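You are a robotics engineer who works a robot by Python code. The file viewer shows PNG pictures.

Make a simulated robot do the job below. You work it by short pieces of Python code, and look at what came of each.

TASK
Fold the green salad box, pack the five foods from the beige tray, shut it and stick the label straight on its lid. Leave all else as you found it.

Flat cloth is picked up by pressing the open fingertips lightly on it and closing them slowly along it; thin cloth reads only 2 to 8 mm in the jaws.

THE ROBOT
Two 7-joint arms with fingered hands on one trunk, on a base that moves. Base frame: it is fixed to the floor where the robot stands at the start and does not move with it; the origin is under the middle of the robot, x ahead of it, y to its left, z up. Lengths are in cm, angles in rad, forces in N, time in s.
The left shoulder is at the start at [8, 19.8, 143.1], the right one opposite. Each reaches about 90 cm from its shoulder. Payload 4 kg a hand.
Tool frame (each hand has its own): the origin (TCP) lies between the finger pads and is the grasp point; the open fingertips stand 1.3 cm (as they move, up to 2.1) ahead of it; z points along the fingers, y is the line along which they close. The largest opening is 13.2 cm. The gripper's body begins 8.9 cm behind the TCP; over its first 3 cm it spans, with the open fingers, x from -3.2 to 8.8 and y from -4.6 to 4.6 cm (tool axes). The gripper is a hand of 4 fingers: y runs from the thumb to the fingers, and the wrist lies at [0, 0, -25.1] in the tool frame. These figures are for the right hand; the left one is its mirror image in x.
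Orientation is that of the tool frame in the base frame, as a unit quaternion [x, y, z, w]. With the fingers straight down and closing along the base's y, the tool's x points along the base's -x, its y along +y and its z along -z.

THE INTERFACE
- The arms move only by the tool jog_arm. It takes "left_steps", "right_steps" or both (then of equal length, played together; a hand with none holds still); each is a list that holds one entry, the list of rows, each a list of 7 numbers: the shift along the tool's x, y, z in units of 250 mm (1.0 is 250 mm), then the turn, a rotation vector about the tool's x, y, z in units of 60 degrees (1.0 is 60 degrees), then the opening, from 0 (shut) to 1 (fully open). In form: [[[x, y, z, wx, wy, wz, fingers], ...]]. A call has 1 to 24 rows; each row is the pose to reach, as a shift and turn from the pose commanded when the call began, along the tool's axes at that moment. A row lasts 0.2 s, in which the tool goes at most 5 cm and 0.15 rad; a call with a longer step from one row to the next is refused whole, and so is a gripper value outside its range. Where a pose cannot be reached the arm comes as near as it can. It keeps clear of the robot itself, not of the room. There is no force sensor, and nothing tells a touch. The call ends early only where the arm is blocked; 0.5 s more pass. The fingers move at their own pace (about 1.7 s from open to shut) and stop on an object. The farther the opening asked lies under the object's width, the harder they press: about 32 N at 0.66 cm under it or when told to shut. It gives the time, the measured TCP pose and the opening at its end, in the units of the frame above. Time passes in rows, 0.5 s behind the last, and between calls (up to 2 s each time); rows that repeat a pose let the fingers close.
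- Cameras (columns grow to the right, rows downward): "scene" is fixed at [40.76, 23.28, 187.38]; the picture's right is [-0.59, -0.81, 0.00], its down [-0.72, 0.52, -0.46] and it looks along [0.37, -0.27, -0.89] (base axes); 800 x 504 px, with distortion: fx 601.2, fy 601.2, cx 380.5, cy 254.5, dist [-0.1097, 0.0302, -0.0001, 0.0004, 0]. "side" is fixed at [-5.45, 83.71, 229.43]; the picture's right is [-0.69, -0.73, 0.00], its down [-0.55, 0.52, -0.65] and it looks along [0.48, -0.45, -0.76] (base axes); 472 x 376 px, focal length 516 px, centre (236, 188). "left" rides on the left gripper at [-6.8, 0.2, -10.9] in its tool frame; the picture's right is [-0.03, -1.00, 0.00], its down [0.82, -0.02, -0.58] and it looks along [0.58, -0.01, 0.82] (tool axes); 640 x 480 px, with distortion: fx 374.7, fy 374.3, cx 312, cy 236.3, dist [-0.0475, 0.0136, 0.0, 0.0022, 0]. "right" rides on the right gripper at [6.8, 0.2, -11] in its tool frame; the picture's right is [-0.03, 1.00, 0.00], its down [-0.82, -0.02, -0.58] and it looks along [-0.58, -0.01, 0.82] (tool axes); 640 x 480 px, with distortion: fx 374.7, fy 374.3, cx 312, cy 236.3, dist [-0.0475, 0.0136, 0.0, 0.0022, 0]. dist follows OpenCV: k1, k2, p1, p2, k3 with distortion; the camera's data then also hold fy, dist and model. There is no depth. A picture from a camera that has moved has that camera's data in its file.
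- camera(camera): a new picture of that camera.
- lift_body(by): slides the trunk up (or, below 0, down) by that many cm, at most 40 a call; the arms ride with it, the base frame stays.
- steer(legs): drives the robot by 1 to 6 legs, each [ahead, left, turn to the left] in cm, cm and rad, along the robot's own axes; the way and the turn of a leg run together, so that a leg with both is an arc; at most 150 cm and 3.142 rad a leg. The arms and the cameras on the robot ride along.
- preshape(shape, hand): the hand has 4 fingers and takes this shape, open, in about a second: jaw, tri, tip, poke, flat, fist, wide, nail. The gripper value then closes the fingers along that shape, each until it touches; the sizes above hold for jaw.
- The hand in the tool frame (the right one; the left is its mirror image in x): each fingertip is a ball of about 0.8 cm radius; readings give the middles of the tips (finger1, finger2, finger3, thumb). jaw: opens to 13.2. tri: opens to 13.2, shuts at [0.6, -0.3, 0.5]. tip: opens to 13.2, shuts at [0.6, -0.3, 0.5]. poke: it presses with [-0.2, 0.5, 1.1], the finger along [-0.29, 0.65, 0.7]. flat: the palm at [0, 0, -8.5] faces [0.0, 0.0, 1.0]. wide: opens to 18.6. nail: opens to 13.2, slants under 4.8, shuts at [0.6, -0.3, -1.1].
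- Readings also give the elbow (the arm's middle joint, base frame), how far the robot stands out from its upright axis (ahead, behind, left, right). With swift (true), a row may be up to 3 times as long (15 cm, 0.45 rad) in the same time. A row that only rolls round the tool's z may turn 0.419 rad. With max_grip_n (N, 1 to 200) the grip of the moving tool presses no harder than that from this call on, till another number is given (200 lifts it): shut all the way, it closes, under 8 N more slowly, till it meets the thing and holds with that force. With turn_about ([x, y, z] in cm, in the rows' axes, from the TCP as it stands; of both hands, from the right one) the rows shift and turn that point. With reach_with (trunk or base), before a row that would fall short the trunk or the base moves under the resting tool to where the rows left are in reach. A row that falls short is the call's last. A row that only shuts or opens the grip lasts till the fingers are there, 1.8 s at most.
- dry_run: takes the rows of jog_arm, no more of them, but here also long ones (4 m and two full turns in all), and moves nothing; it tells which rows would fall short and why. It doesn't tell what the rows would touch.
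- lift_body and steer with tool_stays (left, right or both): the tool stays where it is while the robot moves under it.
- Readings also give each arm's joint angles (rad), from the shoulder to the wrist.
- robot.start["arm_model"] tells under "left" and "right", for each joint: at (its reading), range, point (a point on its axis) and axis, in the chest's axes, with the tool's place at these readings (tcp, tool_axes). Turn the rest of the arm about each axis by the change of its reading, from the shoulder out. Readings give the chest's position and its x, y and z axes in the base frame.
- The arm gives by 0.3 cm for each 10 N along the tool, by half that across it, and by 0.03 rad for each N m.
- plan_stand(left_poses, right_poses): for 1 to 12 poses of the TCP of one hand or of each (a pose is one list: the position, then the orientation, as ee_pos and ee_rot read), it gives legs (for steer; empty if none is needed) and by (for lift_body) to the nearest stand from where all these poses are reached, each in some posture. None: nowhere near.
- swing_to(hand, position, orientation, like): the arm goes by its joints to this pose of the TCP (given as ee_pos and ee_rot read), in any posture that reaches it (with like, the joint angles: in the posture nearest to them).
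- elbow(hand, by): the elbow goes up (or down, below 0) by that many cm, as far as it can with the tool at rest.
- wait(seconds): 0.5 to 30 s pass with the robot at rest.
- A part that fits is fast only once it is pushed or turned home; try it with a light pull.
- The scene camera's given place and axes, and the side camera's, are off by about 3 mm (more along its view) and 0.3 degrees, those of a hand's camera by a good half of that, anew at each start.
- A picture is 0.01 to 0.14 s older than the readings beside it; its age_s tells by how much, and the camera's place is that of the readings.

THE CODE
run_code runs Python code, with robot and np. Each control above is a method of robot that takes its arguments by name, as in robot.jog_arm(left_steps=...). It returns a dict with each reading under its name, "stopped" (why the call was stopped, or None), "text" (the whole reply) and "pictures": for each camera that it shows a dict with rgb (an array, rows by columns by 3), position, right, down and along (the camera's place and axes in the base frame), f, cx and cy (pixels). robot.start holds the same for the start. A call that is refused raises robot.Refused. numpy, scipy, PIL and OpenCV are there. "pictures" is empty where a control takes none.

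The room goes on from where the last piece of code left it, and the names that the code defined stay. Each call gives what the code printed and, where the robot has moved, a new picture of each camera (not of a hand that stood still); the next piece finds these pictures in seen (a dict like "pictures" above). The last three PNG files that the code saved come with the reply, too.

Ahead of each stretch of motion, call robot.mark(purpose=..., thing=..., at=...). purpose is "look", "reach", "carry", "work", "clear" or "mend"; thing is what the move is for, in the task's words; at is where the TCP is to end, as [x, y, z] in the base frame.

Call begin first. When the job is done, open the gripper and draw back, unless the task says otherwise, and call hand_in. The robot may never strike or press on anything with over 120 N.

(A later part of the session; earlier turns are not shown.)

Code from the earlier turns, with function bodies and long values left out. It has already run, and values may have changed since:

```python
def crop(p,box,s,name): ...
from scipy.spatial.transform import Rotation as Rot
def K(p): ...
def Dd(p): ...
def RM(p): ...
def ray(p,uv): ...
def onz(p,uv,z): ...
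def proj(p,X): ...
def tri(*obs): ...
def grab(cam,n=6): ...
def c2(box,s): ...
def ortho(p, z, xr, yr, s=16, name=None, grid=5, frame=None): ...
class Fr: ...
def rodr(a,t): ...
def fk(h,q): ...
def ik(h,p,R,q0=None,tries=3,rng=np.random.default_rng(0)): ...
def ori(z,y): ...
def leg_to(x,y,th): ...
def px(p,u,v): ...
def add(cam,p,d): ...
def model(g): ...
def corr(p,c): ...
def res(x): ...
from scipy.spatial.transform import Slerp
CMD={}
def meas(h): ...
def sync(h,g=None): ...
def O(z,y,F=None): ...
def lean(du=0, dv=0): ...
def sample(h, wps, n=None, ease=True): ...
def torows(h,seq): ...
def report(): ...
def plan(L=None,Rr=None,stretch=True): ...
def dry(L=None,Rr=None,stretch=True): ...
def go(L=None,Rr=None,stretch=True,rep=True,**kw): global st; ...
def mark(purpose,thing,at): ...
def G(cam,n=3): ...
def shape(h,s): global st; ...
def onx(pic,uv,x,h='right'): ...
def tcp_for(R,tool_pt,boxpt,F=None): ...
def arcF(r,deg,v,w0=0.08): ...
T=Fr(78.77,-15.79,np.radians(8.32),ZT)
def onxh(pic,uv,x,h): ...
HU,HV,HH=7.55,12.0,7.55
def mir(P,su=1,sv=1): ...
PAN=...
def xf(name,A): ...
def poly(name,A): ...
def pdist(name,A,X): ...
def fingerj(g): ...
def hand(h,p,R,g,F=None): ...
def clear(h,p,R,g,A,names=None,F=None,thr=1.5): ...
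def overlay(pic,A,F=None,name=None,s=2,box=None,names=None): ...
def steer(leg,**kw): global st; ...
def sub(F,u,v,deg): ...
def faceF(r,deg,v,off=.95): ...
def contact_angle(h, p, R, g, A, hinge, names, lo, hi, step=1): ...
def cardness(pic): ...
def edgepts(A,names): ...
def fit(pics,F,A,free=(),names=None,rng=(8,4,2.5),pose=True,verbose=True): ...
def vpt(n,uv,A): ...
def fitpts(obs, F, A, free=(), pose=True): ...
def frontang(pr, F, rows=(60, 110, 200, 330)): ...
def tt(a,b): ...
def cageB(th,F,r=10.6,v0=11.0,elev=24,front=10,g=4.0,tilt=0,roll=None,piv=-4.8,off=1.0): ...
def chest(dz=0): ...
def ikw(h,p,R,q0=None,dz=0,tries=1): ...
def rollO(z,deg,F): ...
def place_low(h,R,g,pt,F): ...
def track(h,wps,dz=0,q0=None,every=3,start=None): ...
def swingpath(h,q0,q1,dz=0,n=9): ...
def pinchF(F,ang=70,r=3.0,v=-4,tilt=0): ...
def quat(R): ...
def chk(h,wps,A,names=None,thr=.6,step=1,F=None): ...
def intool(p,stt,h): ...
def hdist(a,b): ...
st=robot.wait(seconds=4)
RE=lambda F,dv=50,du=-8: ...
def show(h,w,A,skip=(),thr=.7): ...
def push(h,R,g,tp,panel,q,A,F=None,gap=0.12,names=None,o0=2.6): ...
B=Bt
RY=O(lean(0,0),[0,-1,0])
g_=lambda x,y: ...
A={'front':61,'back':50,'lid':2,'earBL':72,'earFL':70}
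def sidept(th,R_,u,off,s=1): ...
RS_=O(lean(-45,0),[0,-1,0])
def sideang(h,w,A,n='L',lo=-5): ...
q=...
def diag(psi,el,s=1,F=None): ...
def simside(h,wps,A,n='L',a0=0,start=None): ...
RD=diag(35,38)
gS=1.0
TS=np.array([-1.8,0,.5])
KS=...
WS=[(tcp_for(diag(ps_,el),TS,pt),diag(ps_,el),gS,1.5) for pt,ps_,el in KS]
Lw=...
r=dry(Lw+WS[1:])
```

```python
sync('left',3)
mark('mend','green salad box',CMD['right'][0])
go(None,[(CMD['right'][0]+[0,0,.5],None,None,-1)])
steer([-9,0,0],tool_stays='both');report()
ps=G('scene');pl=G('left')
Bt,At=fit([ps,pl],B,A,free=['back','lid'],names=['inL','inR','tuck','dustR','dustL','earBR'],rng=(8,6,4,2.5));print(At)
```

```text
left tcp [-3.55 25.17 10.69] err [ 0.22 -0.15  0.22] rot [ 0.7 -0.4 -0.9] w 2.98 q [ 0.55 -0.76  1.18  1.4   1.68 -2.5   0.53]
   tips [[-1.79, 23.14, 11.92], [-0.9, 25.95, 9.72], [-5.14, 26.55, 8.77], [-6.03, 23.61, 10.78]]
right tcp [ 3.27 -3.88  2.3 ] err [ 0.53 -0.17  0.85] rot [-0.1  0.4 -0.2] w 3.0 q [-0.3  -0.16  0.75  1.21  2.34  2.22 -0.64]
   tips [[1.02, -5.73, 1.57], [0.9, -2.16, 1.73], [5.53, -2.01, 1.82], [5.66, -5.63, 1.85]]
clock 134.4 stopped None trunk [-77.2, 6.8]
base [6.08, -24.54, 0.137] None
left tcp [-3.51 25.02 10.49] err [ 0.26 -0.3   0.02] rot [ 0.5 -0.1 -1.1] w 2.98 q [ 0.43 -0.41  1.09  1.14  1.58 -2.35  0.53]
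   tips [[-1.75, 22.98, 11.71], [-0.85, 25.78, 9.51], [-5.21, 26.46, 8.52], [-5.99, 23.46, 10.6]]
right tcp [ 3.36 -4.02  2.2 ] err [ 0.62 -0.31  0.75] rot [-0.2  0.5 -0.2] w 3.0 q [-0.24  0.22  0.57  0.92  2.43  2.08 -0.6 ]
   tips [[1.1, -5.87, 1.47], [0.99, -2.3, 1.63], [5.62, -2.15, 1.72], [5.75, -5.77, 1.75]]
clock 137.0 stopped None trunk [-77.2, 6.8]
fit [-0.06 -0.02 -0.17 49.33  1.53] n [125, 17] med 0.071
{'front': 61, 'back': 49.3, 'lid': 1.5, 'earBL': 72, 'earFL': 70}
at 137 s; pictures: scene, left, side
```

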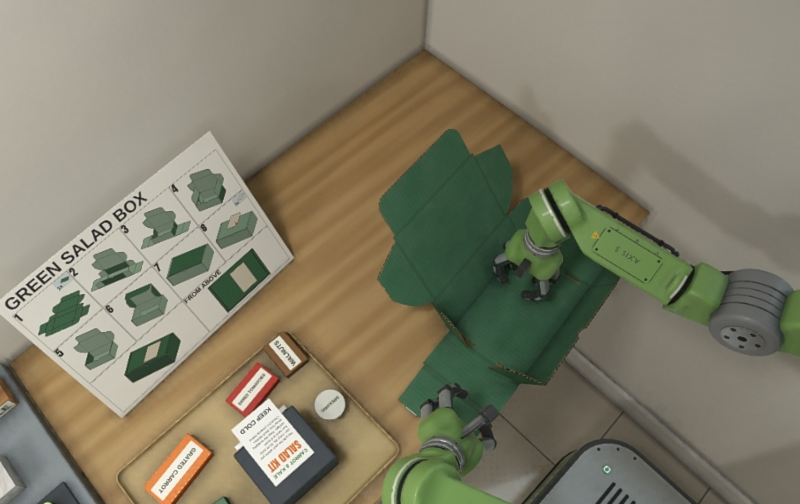

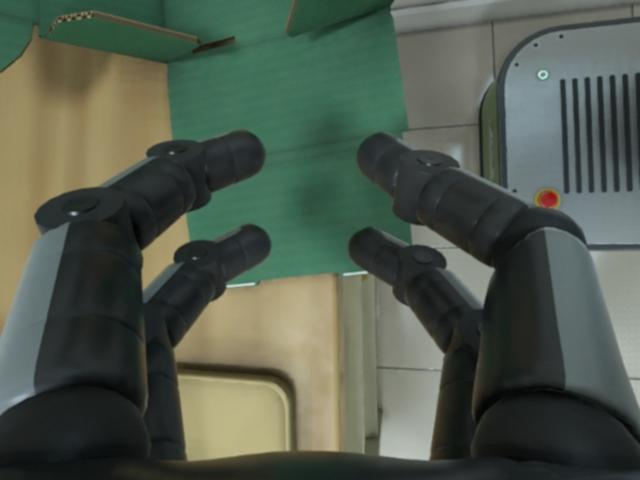

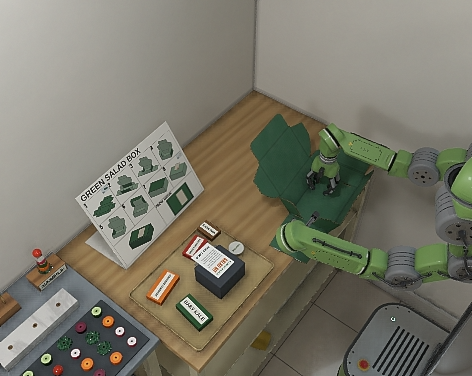

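```python
B=Bt;A={**At}
sync('left',3);sync('right',3)
_go=go
def go(*a,**k):
    ok=_go(*a,**k)
    if not ok: sync('left');sync('right')
    return ok
WS=[(tcp_for(diag(ps_,el),TS,pt),diag(ps_,el),gS,1.5) for pt,ps_,el in KS]
Lw=[(WS[0][0]+B.d([-.5,1,6]),WS[0][1],gS),(*WS[0][:3],2.5)]
RV=O(lean(-1,0),[-1,0,0]);Rw=[(B([2.8,-4,1.0]),RV,3,.4)]
chk('left',Lw,A);r=dry(Lw+WS[1:])
mark('reach','left side wall of the green salad box',WS[0][0])
if 'every row' in r['text'] and go(Lw,Rw,stretch=False):
    mark('work','left side wall of the green salad box',WS[-1][0])
    go(WS[1:])
    ps=G('scene');pl=G('left');pr=G('right')
    overlay(pr,{**A,'outL':95,'earFL':100,'earBL':100},name='a.png',s=1.6)
```

```text
25 rows: every row is in reach
left fingertips at the last pose, as now bent (base frame): [[56.8, -9.3, 90.9], [56.0, -7.3, 88.0], [51.7, -8.8, 88.0], [52.5, -10.9, 90.9]]
left tcp [-9.75 30.56 -3.07] err [-0.15 -0.01 -0.16] rot [ 0.2 -0.1 -0.1] w 1.07 q [ 0.82 -0.53  0.79  1.1   1.5  -1.89  0.34]
   tips [[-7.81, 29.97, -2.01], [-8.95, 31.88, -4.76], [-11.21, 30.58, -4.77], [-9.98, 28.51, -1.88]]
right tcp [ 3.14 -4.02  1.92] err [ 0.34 -0.02  0.92] rot [-0.  -0.5 -0.1] w 2.93 q [-0.24  0.23  0.56  0.92  2.44  2.07 -0.56]
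   tips [[1.0, -5.76, 1.37], [0.92, -2.19, 1.32], [5.46, -2.22, 1.44], [5.47, -5.84, 1.46]]
clock 139.9 stopped None trunk [-77.2, 6.8]
left tcp [-1.69 13.94  5.93] err [-0.06  0.14  0.27] rot [-0.1 -0.1 -0.1] w 0.97 q [ 0.23 -0.29  0.92  0.95  1.55 -1.96  0.62]
   tips [[-0.23, 12.54, 6.99], [-0.39, 14.74, 4.24], [-2.99, 14.61, 4.23], [-2.65, 12.3, 7.1]]
right tcp [ 3.04 -3.81  1.91] err [0.24 0.19 0.91] rot [-0.1 -0.4 -0.2] w 3.05 q [-0.24  0.23  0.56  0.92  2.44  2.07 -0.56]
   tips [[0.63, -5.58, 1.3], [0.75, -2.03, 1.41], [5.36, -2.02, 1.42], [5.36, -5.64, 1.45]]
clock 143.8 stopped None trunk [-77.2, 6.8]
at 144 s; pictures: scene, right, left, side, a.png
```

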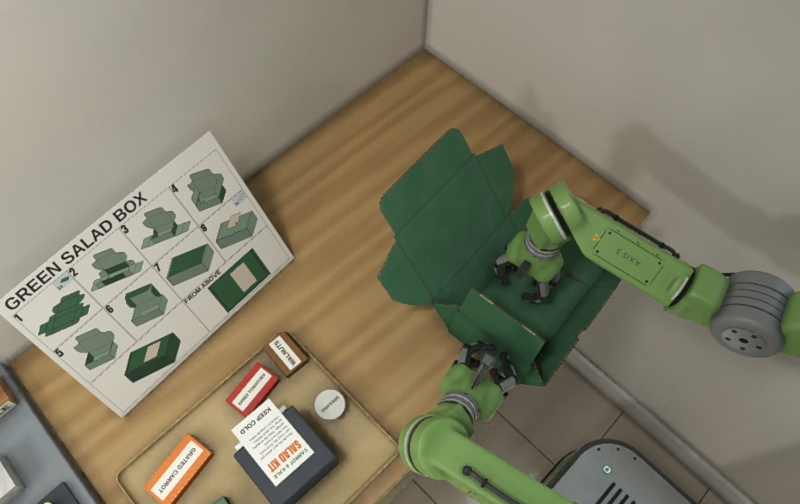

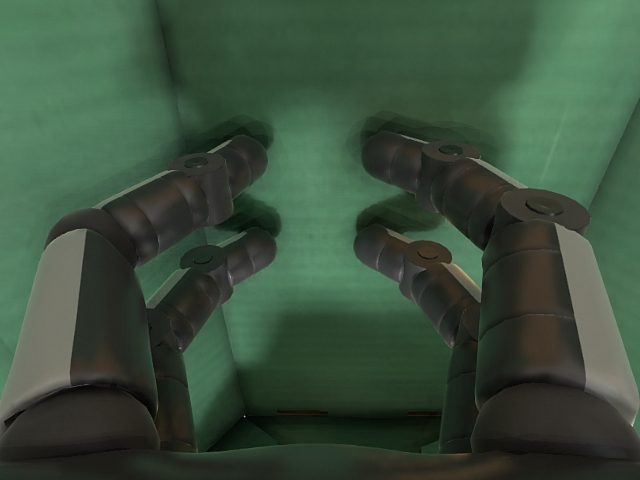

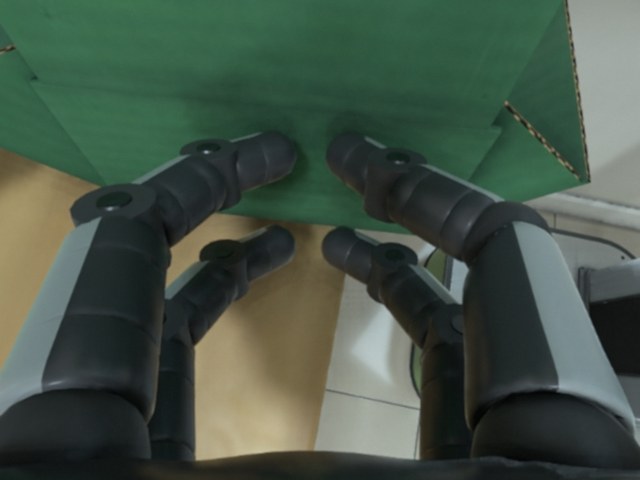

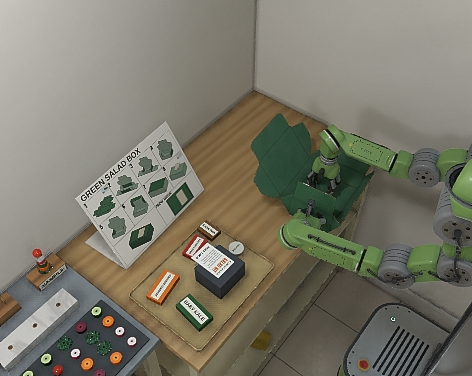

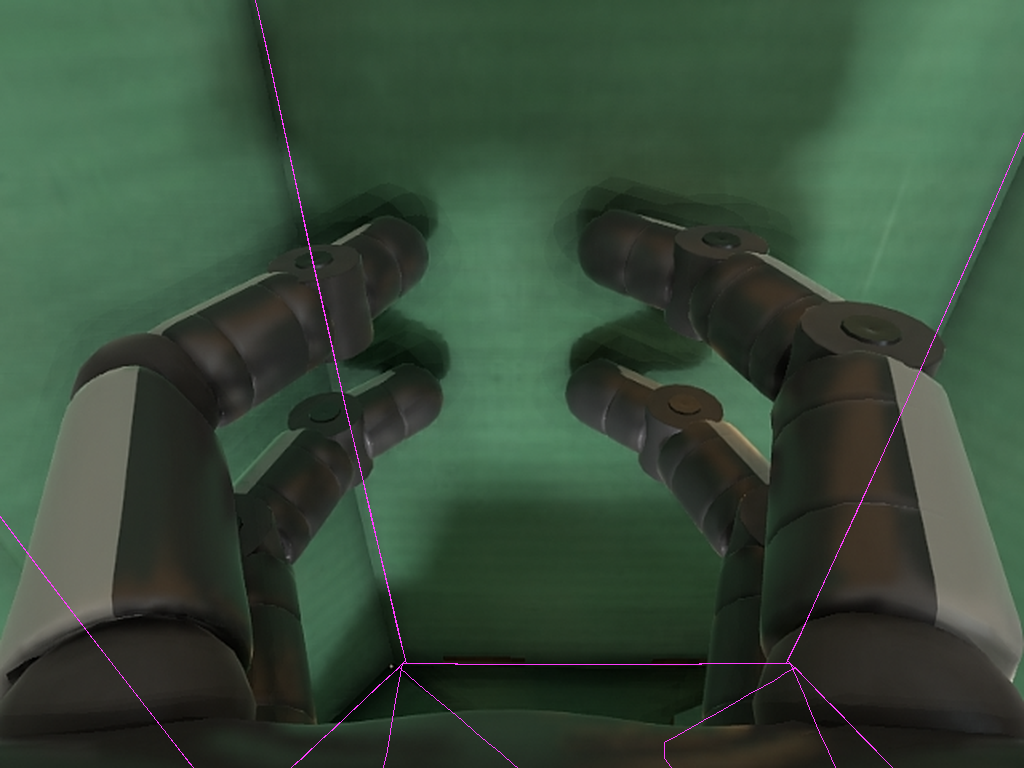

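```python
import inspect
print(PAN)
print(A)
report()
```

```text
{'base': (None, None, None, [(-7.55, -12.0), (-7.55, 12.0), (7.55, 12.0), (7.55, -12.0)]), 'front': ('base', (-7.55, 0), (0, 1), [(-7.55, -11.8), (-15.12, -11.8), (-15.12, -1.05), (-14.1, 0), (-15.12, 1.05), (-15.12, 11.8), (-7.55, 11.8)]), 'back': ('base', (7.55, 0), (0, -1), [(7.55, -11.8), (15.05, -11.8), (15.05, 11.8), (7.55, 11.8)]), 'lid': ('back', (15.05, 0), (0, -1), [(15.05, -11.1), (29.95, -11.1), (29.95, 11.1), (15.05, 11.1)]), 'tuck': ('lid', (29.95, 0), (0, -1), [(29.95, -10.5), (35, -10.5), (36.3, -9.9), (36.8, -8.6), (36.8, 8.6), (36.3, 9.9), (35, 10.5), (29.95, 10.5)]), 'earFL': ('front', (0, 11.8), (1, 0), [(-7.9, 11.8), (-7.9, 18.6), (-8.3, 18.95), (-13.3, 18.95), (-14.6, 16.5), (-14.9, 11.8)]), 'earBL': ('back', (0, 11.8), (1, 0), [(7.9, 11.8), (7.9, 18.6), (8.3, 18.95), (13.3, 18.95), (14.6, 16.5), (14.9, 11.8)]), 'dustL': ('lid', (0, 11.1), (1, 0), [(15.3, 11.1), (16, 13.3), (17.3, 14.7), (19.5, 16.3), (22, 17.55), (27, 17.55), (29.3, 11.1)]), 'outL': ('base', (0, 12.0), (1, 0), [(-7.7, 12.0), (-7.7, 19.55), (7.7, 19.55), (7.7, 12.0)]), 'topL': ('outL', (0, 19.55), (1, 0), [(-7.3, 19.55), (-7.3, 20.2), (7.3, 20.2), (7.3, 19.55)]), 'inL': ('topL', (0, 20.2), (1, 0), [(-7.3, 20.2), (-7.0, 27.45), (-5.4, 27.45), (-5.3, 27.75), (-2.8, 27.75), (-2.7, 27.45), (2.7, 27.45), (2.8, 27.75), (5.3, 27.75), (5.4, 27.45), (7.0, 27.45), (7.3, 20.2)]), 'earFR': ('front', (0, -11.8), (-1, 0), [(-7.9, -11.8), (-7.9, -18.6), (-8.3, -18.95), (-13.3, -18.95), (-14.6, -16.5), (-14.9, -11.8)]), 'earBR': ('back', (0, -11.8), (-1, 0), [(7.9, -11.8), (7.9, -18.6), (8.3, -18.95), (13.3, -18.95), (14.6, -16.5), (14.9, -11.8)]), 'dustR': ('lid', (0, -11.1), (-1, 0), [(15.3, -11.1), (16, -13.3), (17.3, -14.7), (19.5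, -16.3), (22, -17.55), (27, -17.55), (29.3, -11.1)]), 'outR': ('base', (0, -12.0), (-1, 0), [(-7.7, -12.0), (-7.7, -19.55), (7.7, -19.55), (7.7, -12.0)]), 'topR': ('outR', (0, -19.55), (-1, 0), [(-7.3, -19.55), (-7.3, -20.2), (7.3, -20.2), (7.3, -19.55)]), 'inR': ('topR', (0, -20.2), (-1, 0), [(-7.3, -20.2), (-7.0, -27.45), (-5.4, -27.45), (-5.3, -27.75), (-2.8, -27.75), (-2.7, -27.45), (2.7, -27.45), (2.8, -27.75), (5.3, -27.75), (5.4, -27.45), (7.0, -27.45), (7.3, -20.2)])}
{'front': 61, 'back': 49.3, 'lid': 1.5, 'earBL': 72, 'earFL': 70}
left tcp [-1.69 13.94  5.93] err [-0.06  0.14  0.27] rot [-0.1 -0.1 -0.1] w 0.97 q [ 0.23 -0.29  0.92  0.95  1.55 -1.96  0.62]
   tips [[-0.23, 12.54, 6.99], [-0.39, 14.74, 4.24], [-2.99, 14.61, 4.23], [-2.65, 12.3, 7.1]]
right tcp [ 3.04 -3.81  1.91] err [0.24 0.19 0.91] rot [-0.1 -0.4 -0.2] w 3.05 q [-0.24  0.23  0.56  0.92  2.44  2.07 -0.56]
   tips [[0.63, -5.58, 1.3], [0.75, -2.03, 1.41], [5.36, -2.02, 1.42], [5.36, -5.64, 1.45]]
clock 143.8 stopped None trunk [-77.2, 6.8]
at 144 s; pictures: none, as the robot has not moved
```

```python
ps=G('scene'); pd=G('side'); pl=G('left'); pr=G('right')
from PIL import Image
crop(ps,(200,100,700,504),2,'a.png')
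Image.fromarray(pl['rgb'].astype(np.uint8)).save('b.png')
Image.fromarray(pr['rgb'].astype(np.uint8)).save('c.png')
print(len(WS)); 
for w in WS: print(np.round(B.inv(w[0]),2), w[2:])
```

```text
9
[-9.6  30.57 -2.91] (1.0, 1.5)
[-6.4  26.27 -2.91] (1.0, 1.5)
[-6.05 26.34 -1.1 ] (1.0, 1.5)
[-5.06 25.26  2.71] (1.0, 1.5)
[-3.36 22.45  5.74] (1.0, 1.5)
[-2.21 18.83  6.91] (1.0, 1.5)
[-1.63 15.8   6.3 ] (1.0, 1.5)
[-1.63 14.62  5.77] (1.0, 1.5)
[-1.63 13.8   5.66] (1.0, 1.5)
at 144 s; pictures: a.png, b.png, c.png
```

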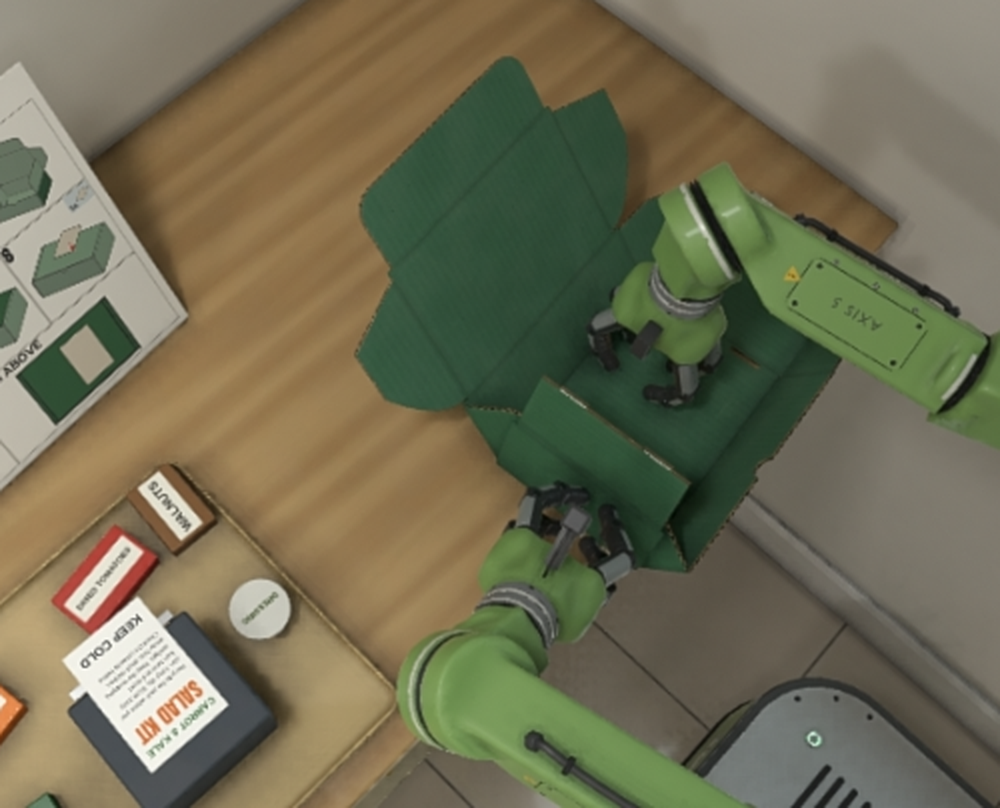

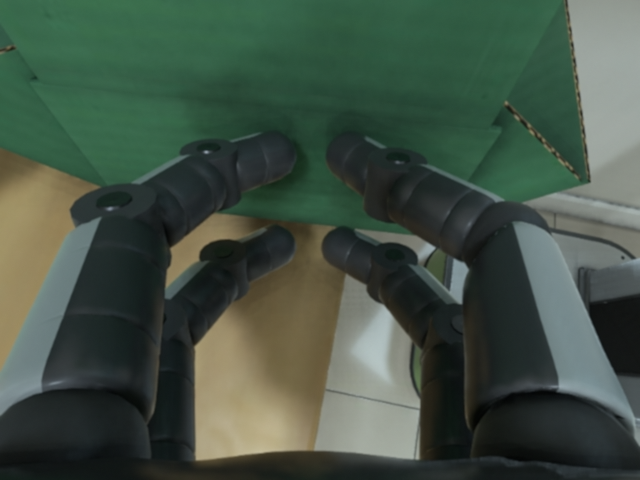

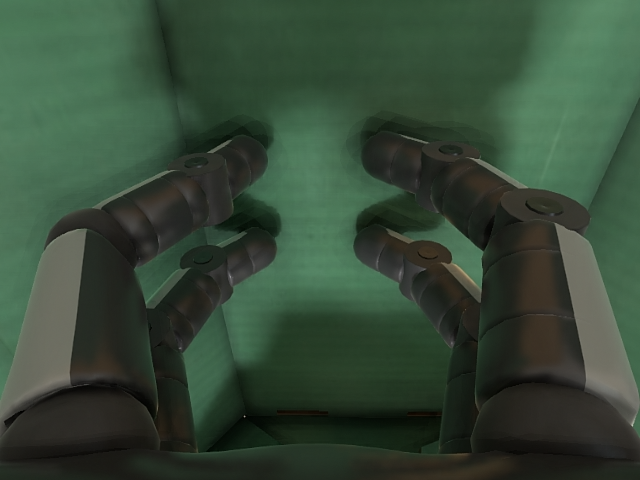

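```python
from scipy.spatial.transform import Rotation as Rot, Slerp
def slerp(R0,R1,t):
    return Slerp([0,1],Rot.from_matrix([R0,R1]))(t).as_matrix()
print(type(WS[0][1]), np.shape(WS[0][1]))
A1=dict(A); A1.update(outL=95)
B1,A1=fit([ps,pd],B,A1,free=('front','back','lid','outL'))
print(T.inv(B1([0,0,0])),T.inv(B([0,0,0])))
overlay(ps,A1,B1,'a.png',2,(300,100,700,430))
R0=WS[-1][1]
RY=O(lean(0,0),[0,-1,0])
print(np.round(B.R.T@RY,2))
W1=[(WS[7][0],R0,1,1.5),(WS[6][0],R0,1,2),(WS[5][0],R0,1,2.5),(WS[4][0],R0,1,3),(B([-3.5,27,10]),slerp(R0,RY,0.1),1.5,3),(B([-2.5,26.5,16]),slerp(R0,RY,0.35),3,3.5),(B([-0.5,20,18.5]),slerp(R0,RY,0.75),5,3.5),(B([1.5,13,15]),RY,6,3)]
A2=dict(A1); A2['outL']=45
print(chk('left',W1[3:],A2))
print(dry(W1))
```

```text
<class 'numpy.ndarray'> (3, 3)
fit [-0.14  0.15 -0.59 64.48 49.2   1.87 18.98] n [217, 200] med 0.08
[-20.279  -2.848   0.   ] [-20.124  -2.978   0.   ]
[[ 1. -0.  0.]
 [ 0. -1.  0.]
 [ 0.  0. -1.]]
0 [-2.2 16.6  5.7] {'earFL': (-0.13, 'T3.0'), 'outL': (0.05, 'T2.2'), 'topL': (0.04, 'T2.0'), 'inL': (0.07, 'T1.8')}
1 [-2.8 19.4  5.7] {'outL': (0.57, 'T3.0'), 'topL': (0.02, 'T3.0'), 'inL': (-1.15, 'T0.6')}
2 [-3.3 22.3  5.7] {'inL': (0.43, 'T2.0')}
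None
19 rows: every row is in reach
left fingertips at the last pose, as now bent (base frame): [[55.9, -10.4, 98.6], [59.4, -9.5, 98.6], [58.8, -7.1, 98.6], [55.2, -8.0, 98.6]]
{'stopped': None, 'text': 'every row is in reach\nleft fingertips at the last pose, as now bent (base frame): [[55.9, -10.4, 98.6], [59.4, -9.5, 98.6], [58.8, -7.1, 98.6], [55.2, -8.0, 98.6]]', 'every row is in reach': '', 'left fingertips at the last pose, as now bent (base frame)': [[55.9, -10.4, 98.6], [59.4, -9.5, 98.6], [58.8, -7.1, 98.6], [55.2, -8.0, 98.6]], 'pictures': {}}
at 144 s; pictures: scene, side, a.png
```

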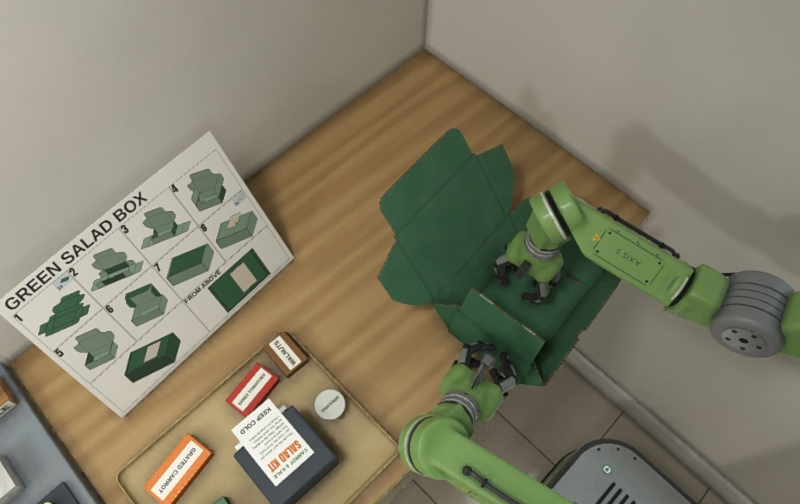

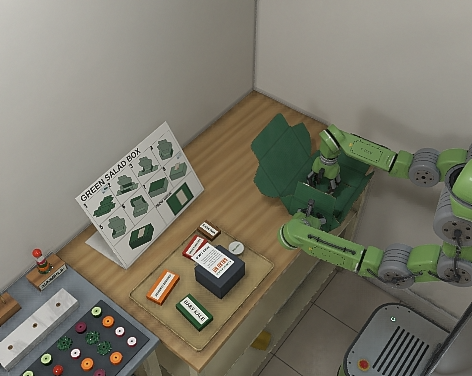

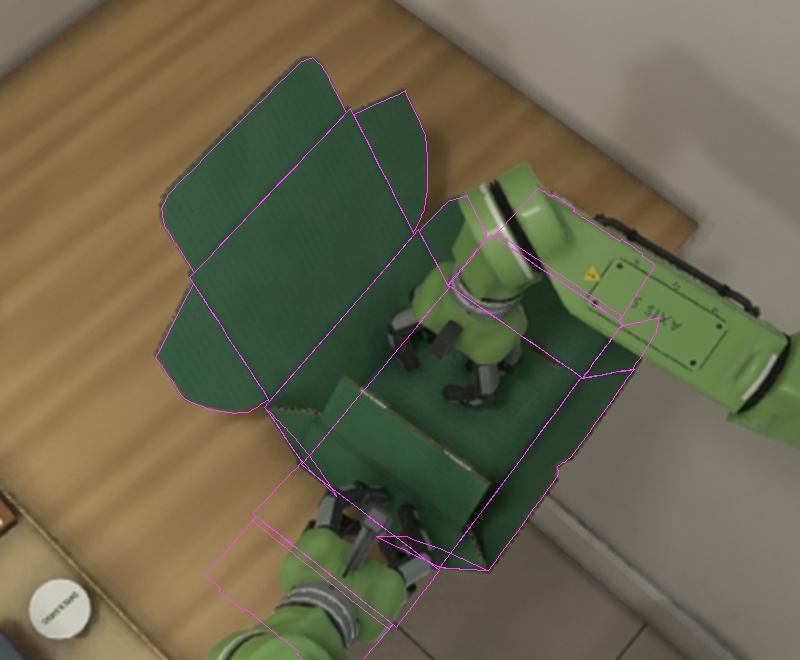

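```python
mark('reach','rear-left ear of the box',B([1.5,13,15]))
go(W1,None)
ps=G('scene'); pd=G('side'); pl=G('left')
A2=dict(A); A2.update(outL=45,front=63)
B2,A2=fit([ps,pd,pl],B1,A2,free=('front','back','lid'))
print(T.inv(B2([0,0,0])))
overlay(ps,A2,B2,'a.png',2,(300,100,700,430))
overlay(pl,A2,B2,'b.png',2)
```

```text
left tcp [ 1.53 13.08 15.2 ] err [0.03 0.08 0.2 ] rot [ 0.2 -0.3  0. ] w 5.93 q [-0.25 -0.05  1.25  0.74  1.   -2.53 -0.21]
   tips [[-0.35, 9.26, 14.62], [3.37, 9.33, 14.68], [3.38, 16.89, 14.71], [-0.36, 16.91, 14.65]]
right tcp [ 3.02 -3.79  1.86] err [0.22 0.21 0.86] rot [ 0.2 -0.2 -0.4] w 3.09 q [-0.24  0.22  0.57  0.92  2.44  2.08 -0.57]
   tips [[0.7, -5.49, 1.36], [0.74, -1.99, 1.38], [5.35, -2.0, 1.37], [5.34, -5.62, 1.38]]
clock 148.2 stopped None trunk [-77.2, 6.8]
fit [ 0.14 -0.23  0.22 63.3  50.88  0.07] n [211, 198, 50] med 0.1
[-20.114  -3.061   0.   ]
at 148 s; pictures: scene, left, side, a.png, b.png
```

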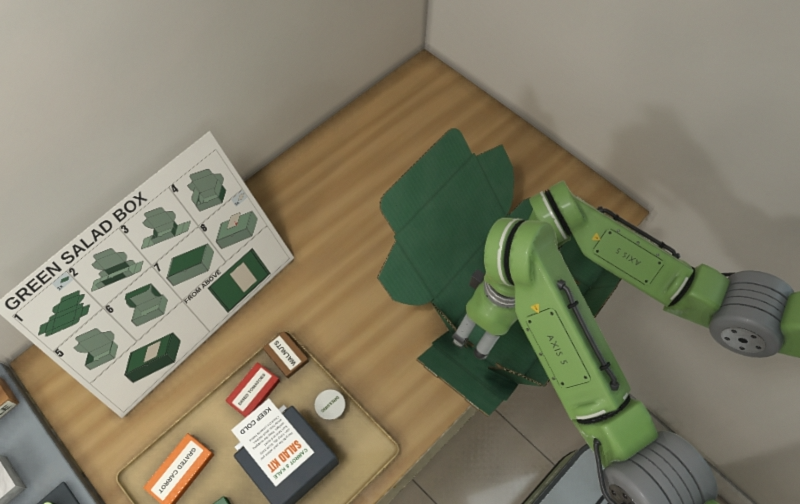

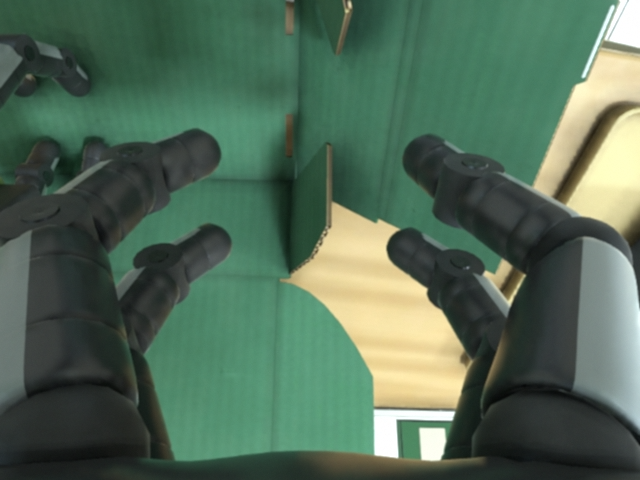

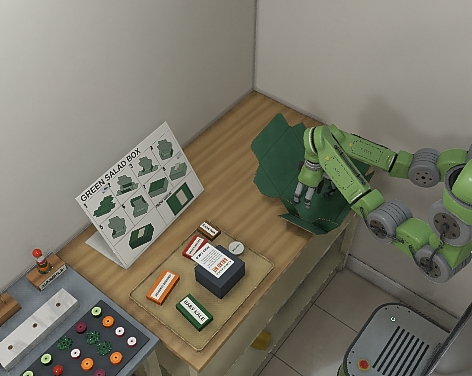

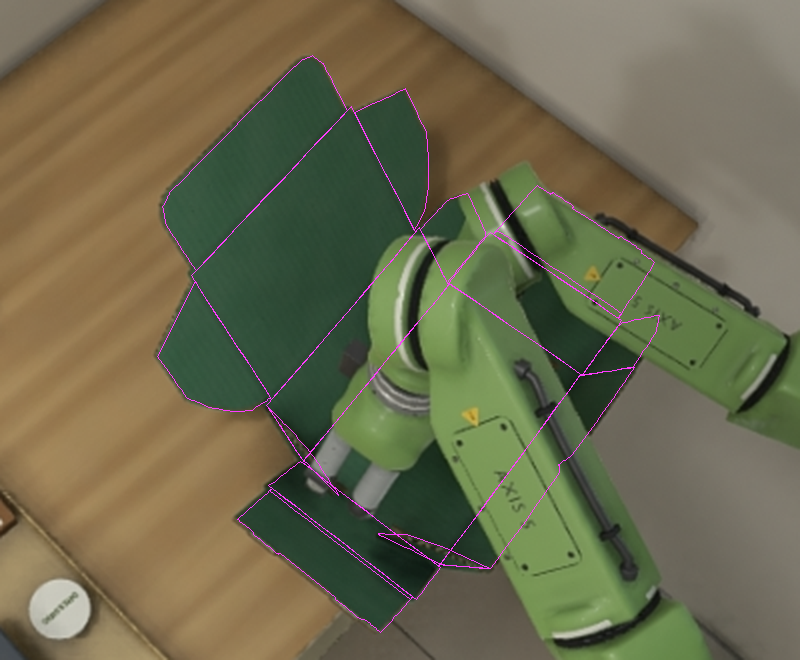

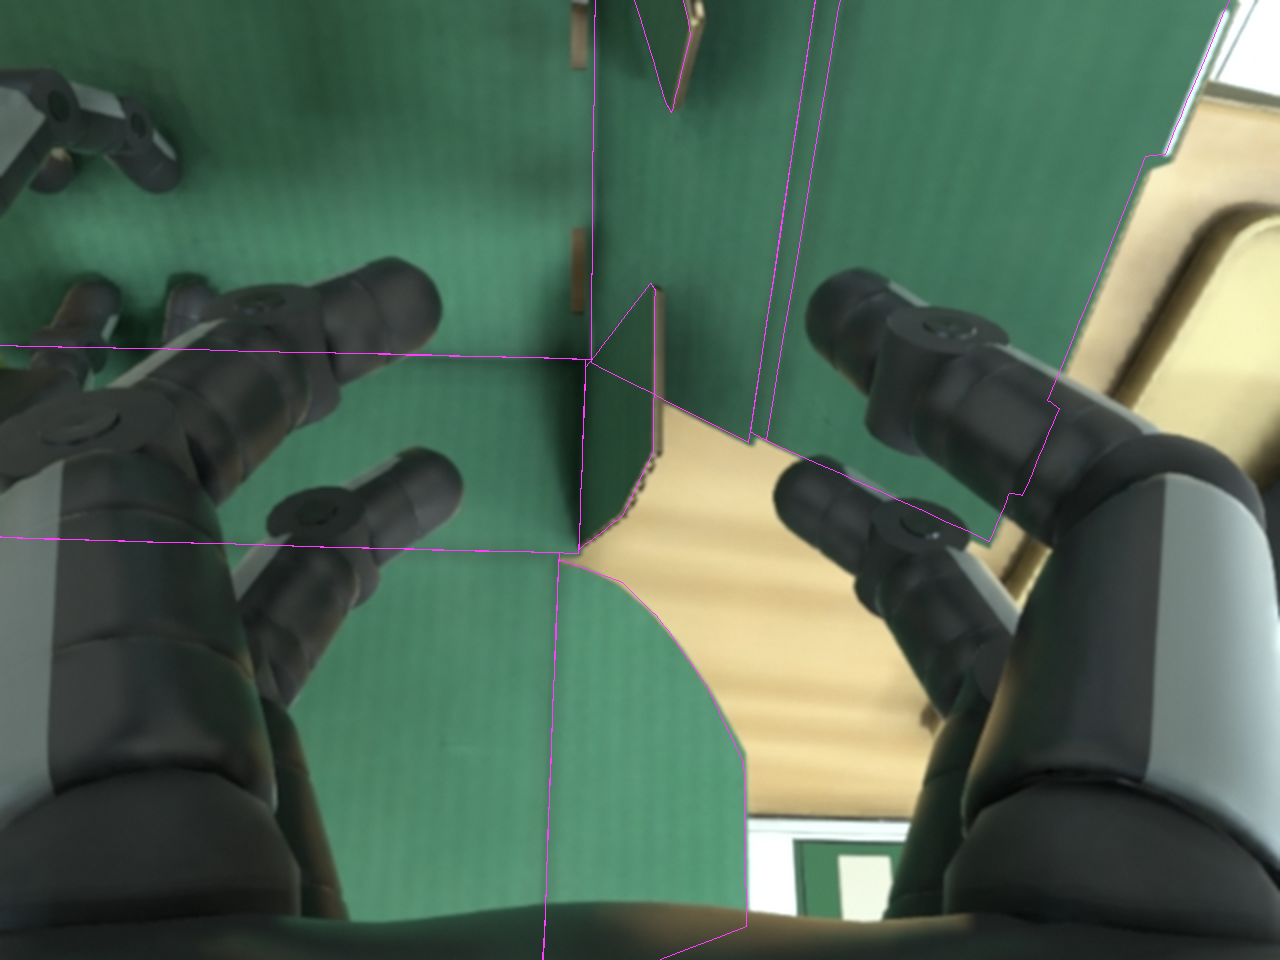

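```python
B=B2; A=dict(A2)
RY=O(lean(0,0),[0,-1,0],B)
def earpt(n,r,l,AA):
    su=1 if n[3]=='B' else -1; sv=1 if n[4]=='L' else -1
    return np.array(vpt(n,(su*(7.55+r),sv*(11.8+l)),AA))
def AA_(**k):
    d=dict(A); d.update(k); return d
for ph,al in [(51,72),(51,90),(60,100),(75,105),(90,105)]:
    print(ph,al,np.round(earpt('earBL',1.4,5.7,AA_(back=ph,earBL=al)),2))
def tcpL(ph,al): return earpt('earBL',1.4,5.7,AA_(back=ph,earBL=al))+np.array([-1.8,0,0.5])
W2=[(B([2.3,13.6,9.5]),RY,3.6,3),(B([2.3,13.3,6.6]),RY,3.0,2),(B(tcpL(51,88)),RY,2.0,1.5)]
for w in W2: print(np.round(B.inv(w[0]),2), clear('left',w[0],w[1],w[2],A))
for ph,al in [(51,90),(60,100),(68,104),(75,106),(82,106),(90,106)]:
    a=AA_(back=ph,earBL=al)
    print(ph,np.round(tcpL(ph,al),2),clear('left',B(tcpL(ph,al)),RY,0.2,a,thr=1.0))
    print('    R',clear('right',meas('right')[0],meas('right')[1],3,a,thr=2))
```

```text
51 72 [ 4.22 13.56  4.6 ]
51 90 [ 4.   11.8   4.78]
60 100 [ 3.39 10.81  4.12]
75 105 [ 2.59 10.32  2.88]
90 105 [ 2.04 10.32  1.5 ]
[ 2.3 13.6  9.5] {}
[ 2.3 13.3  6.6] {'earBL': (0.73, 'T3.0'), 'outL': (0.79, 'T2.6'), 'topL': (0.79, 'T2.4'), 'inL': (0.79, 'T2.0')}
[ 2.2  12.    5.27] {'earBL': (-0.76, 'T3.0'), 'outL': (1.03, 'T2.0'), 'topL': (1.19, 'T2.0'), 'inL': (1.47, 'T1.8')}
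51 [ 2.2  11.8   5.28] {'earBL': (-0.0, 'T3.0')}
    R {'base': (0.31, 'F3.0'), 'back': (1.43, 'T2.0')}
60 [ 1.59 10.81  4.62] {'earBL': (-0.01, 'T3.0')}
    R {'base': (0.31, 'F3.0'), 'back': (1.13, 'T2.0')}
68 [ 1.15 10.42  3.97] {'earBL': (-0.03, 'T3.0')}
    R {'base': (0.31, 'F3.0'), 'back': (0.82, 'T2.0'), 'lid': (1.88, 'T1.0')}
75 [ 0.82 10.23  3.37] {'earFL': (0.74, 'T1.8'), 'earBL': (-0.03, 'T3.0')}
    R {'base': (0.31, 'F3.0'), 'back': (0.51, 'T1.0'), 'lid': (1.17, 'T0.8')}
82 [ 0.52 10.23  2.75] {'earFL': (0.33, 'T1.6'), 'earBL': (-0.03, 'T3.0'), 'outL': (0.98, 'T2.0')}
    R {'base': (0.31, 'F3.0'), 'back': (-0.22, 'T1.0'), 'lid': (0.3, 'T0.8')}
90 [ 0.27 10.23  2.  ] {'base': (0.5, 'F3.0'), 'earFL': (-0.08, 'T1.4'), 'earBL': (-0.03, 'T3.0'), 'outL': (0.45, 'T2.0')}
    R {'base': (0.31, 'F3.0'), 'back': (-1.06, 'T1.0'), 'lid': (-0.63, 'T0.8'), 'tuck': (-1.12, 'wrist')}
at 148 s; pictures: none, as the robot has not moved
```

```python
def tcpL(ph,al): return earpt('earBL',1.35,5.7,AA_(back=ph,earBL=al))+np.array([-1.8,0,0.4])
W2=[(B([2.3,13.6,9.5]),RY,3.6,3),(B([2.3,13.3,6.6]),RY,3.0,2),(B(tcpL(51,87)),RY,1.6,1.2),(B(tcpL(51,90)),RY,0,-3)]
W3=[(B(tcpL(60,100)),RY,0,1),(B(tcpL(72,105)),RY,0,1)]
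print(dry(W2+W3)['text'][:60])
mark('reach','rear-left ear of the box',W2[-1][0])
go(W2,None,rep=False)
print(st.get('left_gripper_width', None) if isinstance(st,dict) else '')
mark('work','back wall of the box',W3[-1][0])
go(W3,None)
ps=G('scene'); pd=G('side'); pl=G('left')
A3=AA_(back=72,earBL=105)
B3,A3=fit([ps,pd],B,A3,free=('front','back','lid'))
overlay(ps,A3,B3,'a.png',2,(300,100,700,430))
overlay(pl,A3,B3,'b.png',2)
```

```text
11 rows: every row is in reach
left fingertips at the last pose, as now bent (base frame): [[56.7, -15.6, 87.1], [60.2, -14.7, 87.1], [58.4, -7.4, 87.1], [54.8, -8.2, 87.1]]
every row is in reach
left fingertips at the last pose, as n
0.0
left tcp [ 0.88 10.34  3.82] err [-0.05  0.01  0.33] rot [ 0.5 -0.5  0.3] w 0.0 q [-0.31  0.02  0.89  0.82  0.72 -2.13 -0.42]
   tips [[-0.89, 9.79, 3.32], [2.72, 9.81, 3.44], [2.7, 11.0, 3.45], [-0.92, 10.72, 3.6]]
right tcp [ 2.98 -3.76  1.94] err [0.15 0.14 0.94] rot [ 0.1  0.1 -0.1] w 2.98 q [-0.24  0.22  0.57  0.91  2.43  2.09 -0.57]
   tips [[0.69, -5.54, 1.23], [0.59, -1.93, 1.24], [5.28, -1.95, 1.44], [5.31, -5.57, 1.45]]
clock 151.4 stopped None trunk [-77.2, 6.8]
fit [ 0.06  0.1   0.25 61.95 67.5   1.69] n [214, 222] med 0.101
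at 151 s; pictures: scene, left, side, a.png, b.png
```

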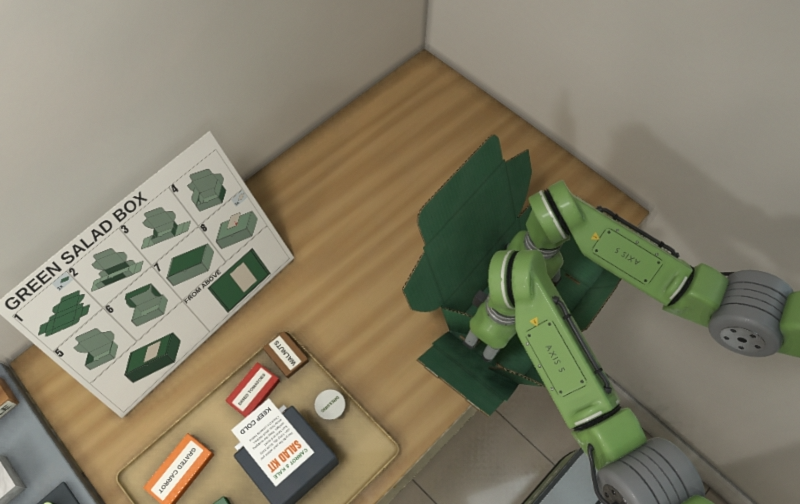

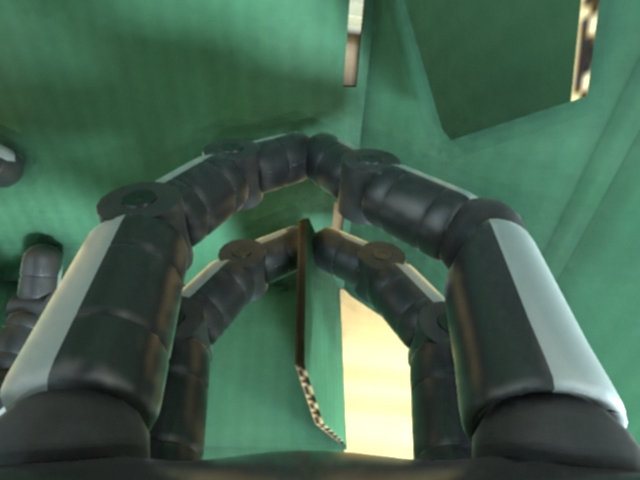

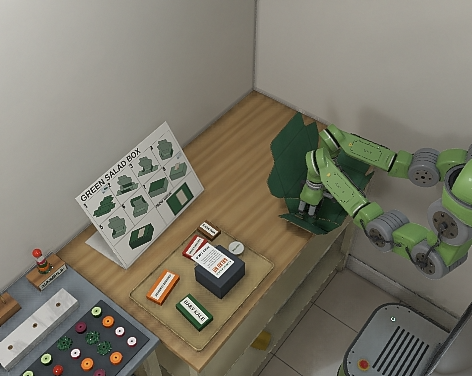

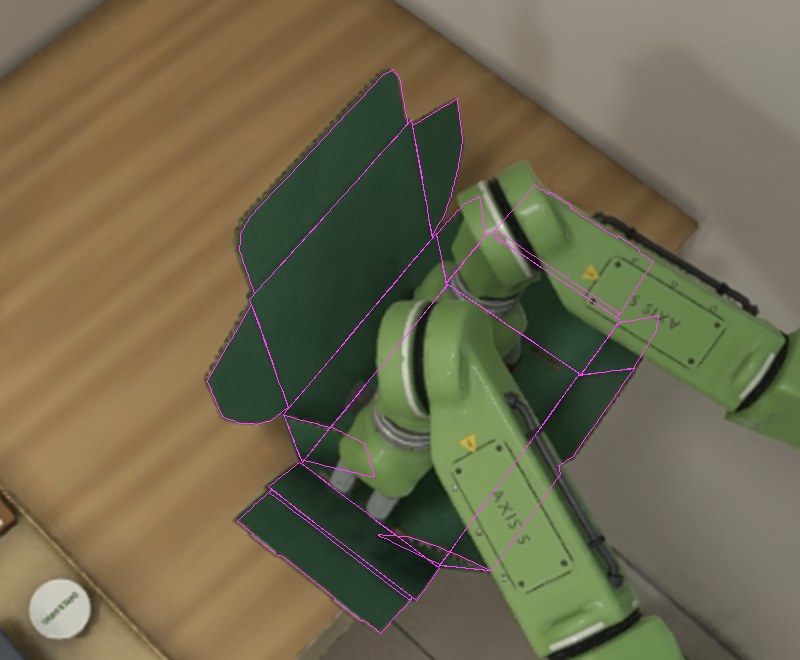

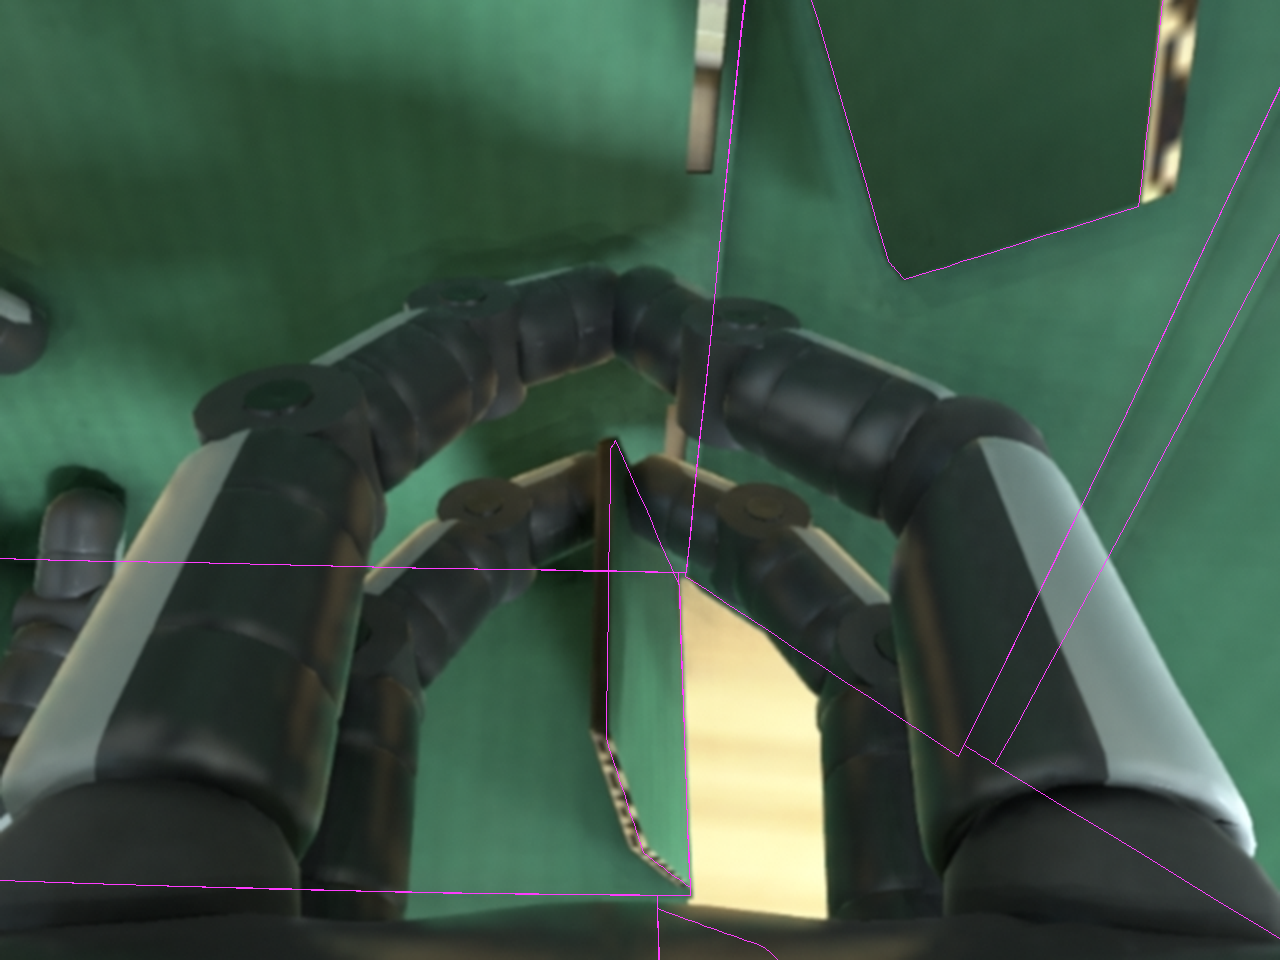

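```python
B=B3; A=dict(A3); A['earBL']=105
AU=AA_(back=90,lid=0)
def earn(n,AA):
    p0=earpt(n,2,2,AA); p1=earpt(n,4,2,AA); p2=earpt(n,2,4,AA)
    nn=np.cross(p1-p0,p2-p0); nn/=np.linalg.norm(nn)
    a0=dict(AA); a0[n]=AA.get(n,0)-3
    if nn@(earpt(n,2,2,a0)-p0)<0: nn=-nn
    return nn   # outer normal
def cl(h,p,R,g,AA,n):
    d=clear(h,p,R,g,AA,names=[n],thr=50)
    return d[n]
def earpush(h,R,g,tp,n,r,l,AA,gap=0.1):
    nn=earn(n,AA); P=earpt(n,r,l,AA)
    Rb=B.R.T@R
    o=3.5
    for i in range(12):
        p=B(P+nn*o-Rb@np.array(tp))
        d=cl(h,p,R,g,AA,n)[0]
        if abs(d-gap)<0.02: break
        o-=(d-gap)*0.9
    return p,o
RR=O(lean(-12,-5),[0,1,0],B)
print(np.round(B.R.T@RR,2))
g=11
F1=(1.8,g/2+.8,.5); F2=(-1.8,g/2+.8,.5)
PB=[]
for al,tp,l in [(0,F1,5.2),(25,F1,5.2),(50,F1,5.2),(75,F1,5.4),(92,F1,6.2),(112,F2,4.3),(133,F2,5.0)]:
    a=dict(AU); a['earBR']=al
    p,o=earpush('right',RR,g,tp,'earBR',4,l,a)
    PB.append(p)
    print(al,np.round(B.inv(p),2),round(o,2),clear('right',p,RR,g,a,thr=1.5))
RF=O(lean(-20,-5),[0,1,0],B)
PF=[]
for al,tp,l in [(0,F2,5.2),(25,F2,5.2),(50,F2,5.2),(75,F2,5.4),(92,F2,6.2),(112,F1,4.3),(133,F1,5.0)]:
    a=dict(AU); a['earBR']=70; a['earFR']=al; a['front']=68
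    p,o=earpush('right',RF,g,tp,'earFR',4,l,a)
    PF.append(p)
    print(al,np.round(B.inv(p),2),round(o,2),clear('right',p,RF,g,a,thr=1.5))
```

```text
[[-0.98 -0.02  0.21]
 [-0.    1.    0.09]
 [-0.21  0.08 -0.97]]
0 [ 11.01 -23.32   4.44] 1.69 {'earBR': (0.1, 'F1.8')}
25 [  8.49 -23.47   4.44] 1.51 {'earBR': (0.12, 'F1.8')}
50 [  6.17 -22.46   4.44] 1.3 {'earBR': (0.12, 'F2.0'), 'dustR': (1.02, 'F1.0')}
75 [  4.39 -20.58   4.44] 1.1 {'earBR': (0.1, 'F2.0'), 'dustR': (1.35, 'F1.2')}
92 [  3.08 -19.04   4.44] 1.14 {'earBR': (0.12, 'F3.0')}
112 [  1.43 -17.46   3.69] 1.02 {'earBR': (0.12, 'F3.0'), 'inR': (1.3, 'T3.0')}
133 [  1.46 -15.44   3.69] 1.0 {'earBR': (0.1, 'F3.0'), 'inR': (1.3, 'T3.0')}
0 [-11.88 -23.32   2.71] 1.24 {'earFR': (0.12, 'F1.8')}
25 [ -9.66 -23.32   3.61] 1.14 {'earFR': (0.12, 'F2.0')}
50 [ -7.67 -22.28   4.41] 1.06 {'earFR': (0.1, 'F2.0')}
75 [ -6.15 -20.52   5.03] 1.03 {'earFR': (0.12, 'F2.0')}
92 [ -4.95 -19.03   5.51] 1.12 {'earFR': (0.1, 'F3.0')}
112 [ -3.3  -17.46   6.04] 1.02 {'earFR': (0.12, 'F3.0')}
133 [ -3.31 -15.46   6.04] 1.02 {'earFR': (0.12, 'F3.0')}
at 151 s; pictures: none, as the robot has not moved
```

```python
print([k for k in st.keys()])
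for k in st:
    if 'elbow' in k: print(k,st[k],np.round(T.inv(np.array(st[k])),1))
RV0=CMD['right'][1]
WR1=[(B([1.6,-4.6,3.4]),RV0,3,1.5),(B([0,-8,7]),slerp(RV0,RR,0.25),4,2.5),(B([-0.5,-15,9.5]),slerp(RV0,RR,0.65),7,3),(B([2.5,-22.5,9.5]),RR,g,3)]
WR2=[(B([7.5,-24.8,8.8]),RR,g,3),(B([11.6,-24,7.5]),RR,g,2.5),(B([11.6,-23.4,4.5]),RR,g,2)]+[(p,RR,g,1.5) for p in PB]
WR3=[(B([0.5,-20.5,5]),RR,g,3),(B([-6,-23.5,8.5]),slerp(RR,RF,.5),g,3),(B([-13,-24,8]),RF,g,3),(B([-14.5,-23.5,5]),RF,g,2.5),(PF[0]+B.d([-0.7,0,0]),RF,g,2)]+[(p,RF,g,1.5) for p in PF]
print(dry(None,WR1+WR2[:5])['text'][:100])
out=track('right',WR1+WR2+WR3)
print(out)
```

```text
['stopped', 'text', 'clock', 'left_ee_pos', 'left_ee_rot', 'left_gripper_width', 'left_shape', 'left_fingertips', 'left_joint angles', 'left_elbow', 'right_ee_pos', 'right_ee_rot', 'right_gripper_width', 'right_shape', 'right_fingertips', 'right_joint angles', 'right_elbow', "left joints allow a turn about the tool's z of", 'trunk travel left (down, up)', 'robot x, y, heading', 'stands out', 'chest position', 'chest axes', 'pictures']
left_elbow [27.37, -6.5, 111.49] [-49.5  16.6  27.6]
right_elbow [33.95, -36.43, 110.49] [-47.3 -13.9  26.6]
21 rows: every row is in reach
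right fingertips at the last pose, as now bent (base frame): [[70.9, -40.4, 87.6], [74.3, -39.5, 88.4], [75.5, -44.0, 88.1], [72.1, -44.9, 87.4]]
every row is in reach
right fingertips at the last pose, as now bent (base frame): [[70.9, -40.4, 87
(0.0, array([ 0.1 , -0.21,  0.56,  1.62,  2.63,  2.01,  0.72]))
at 151 s; pictures: scene, side
```

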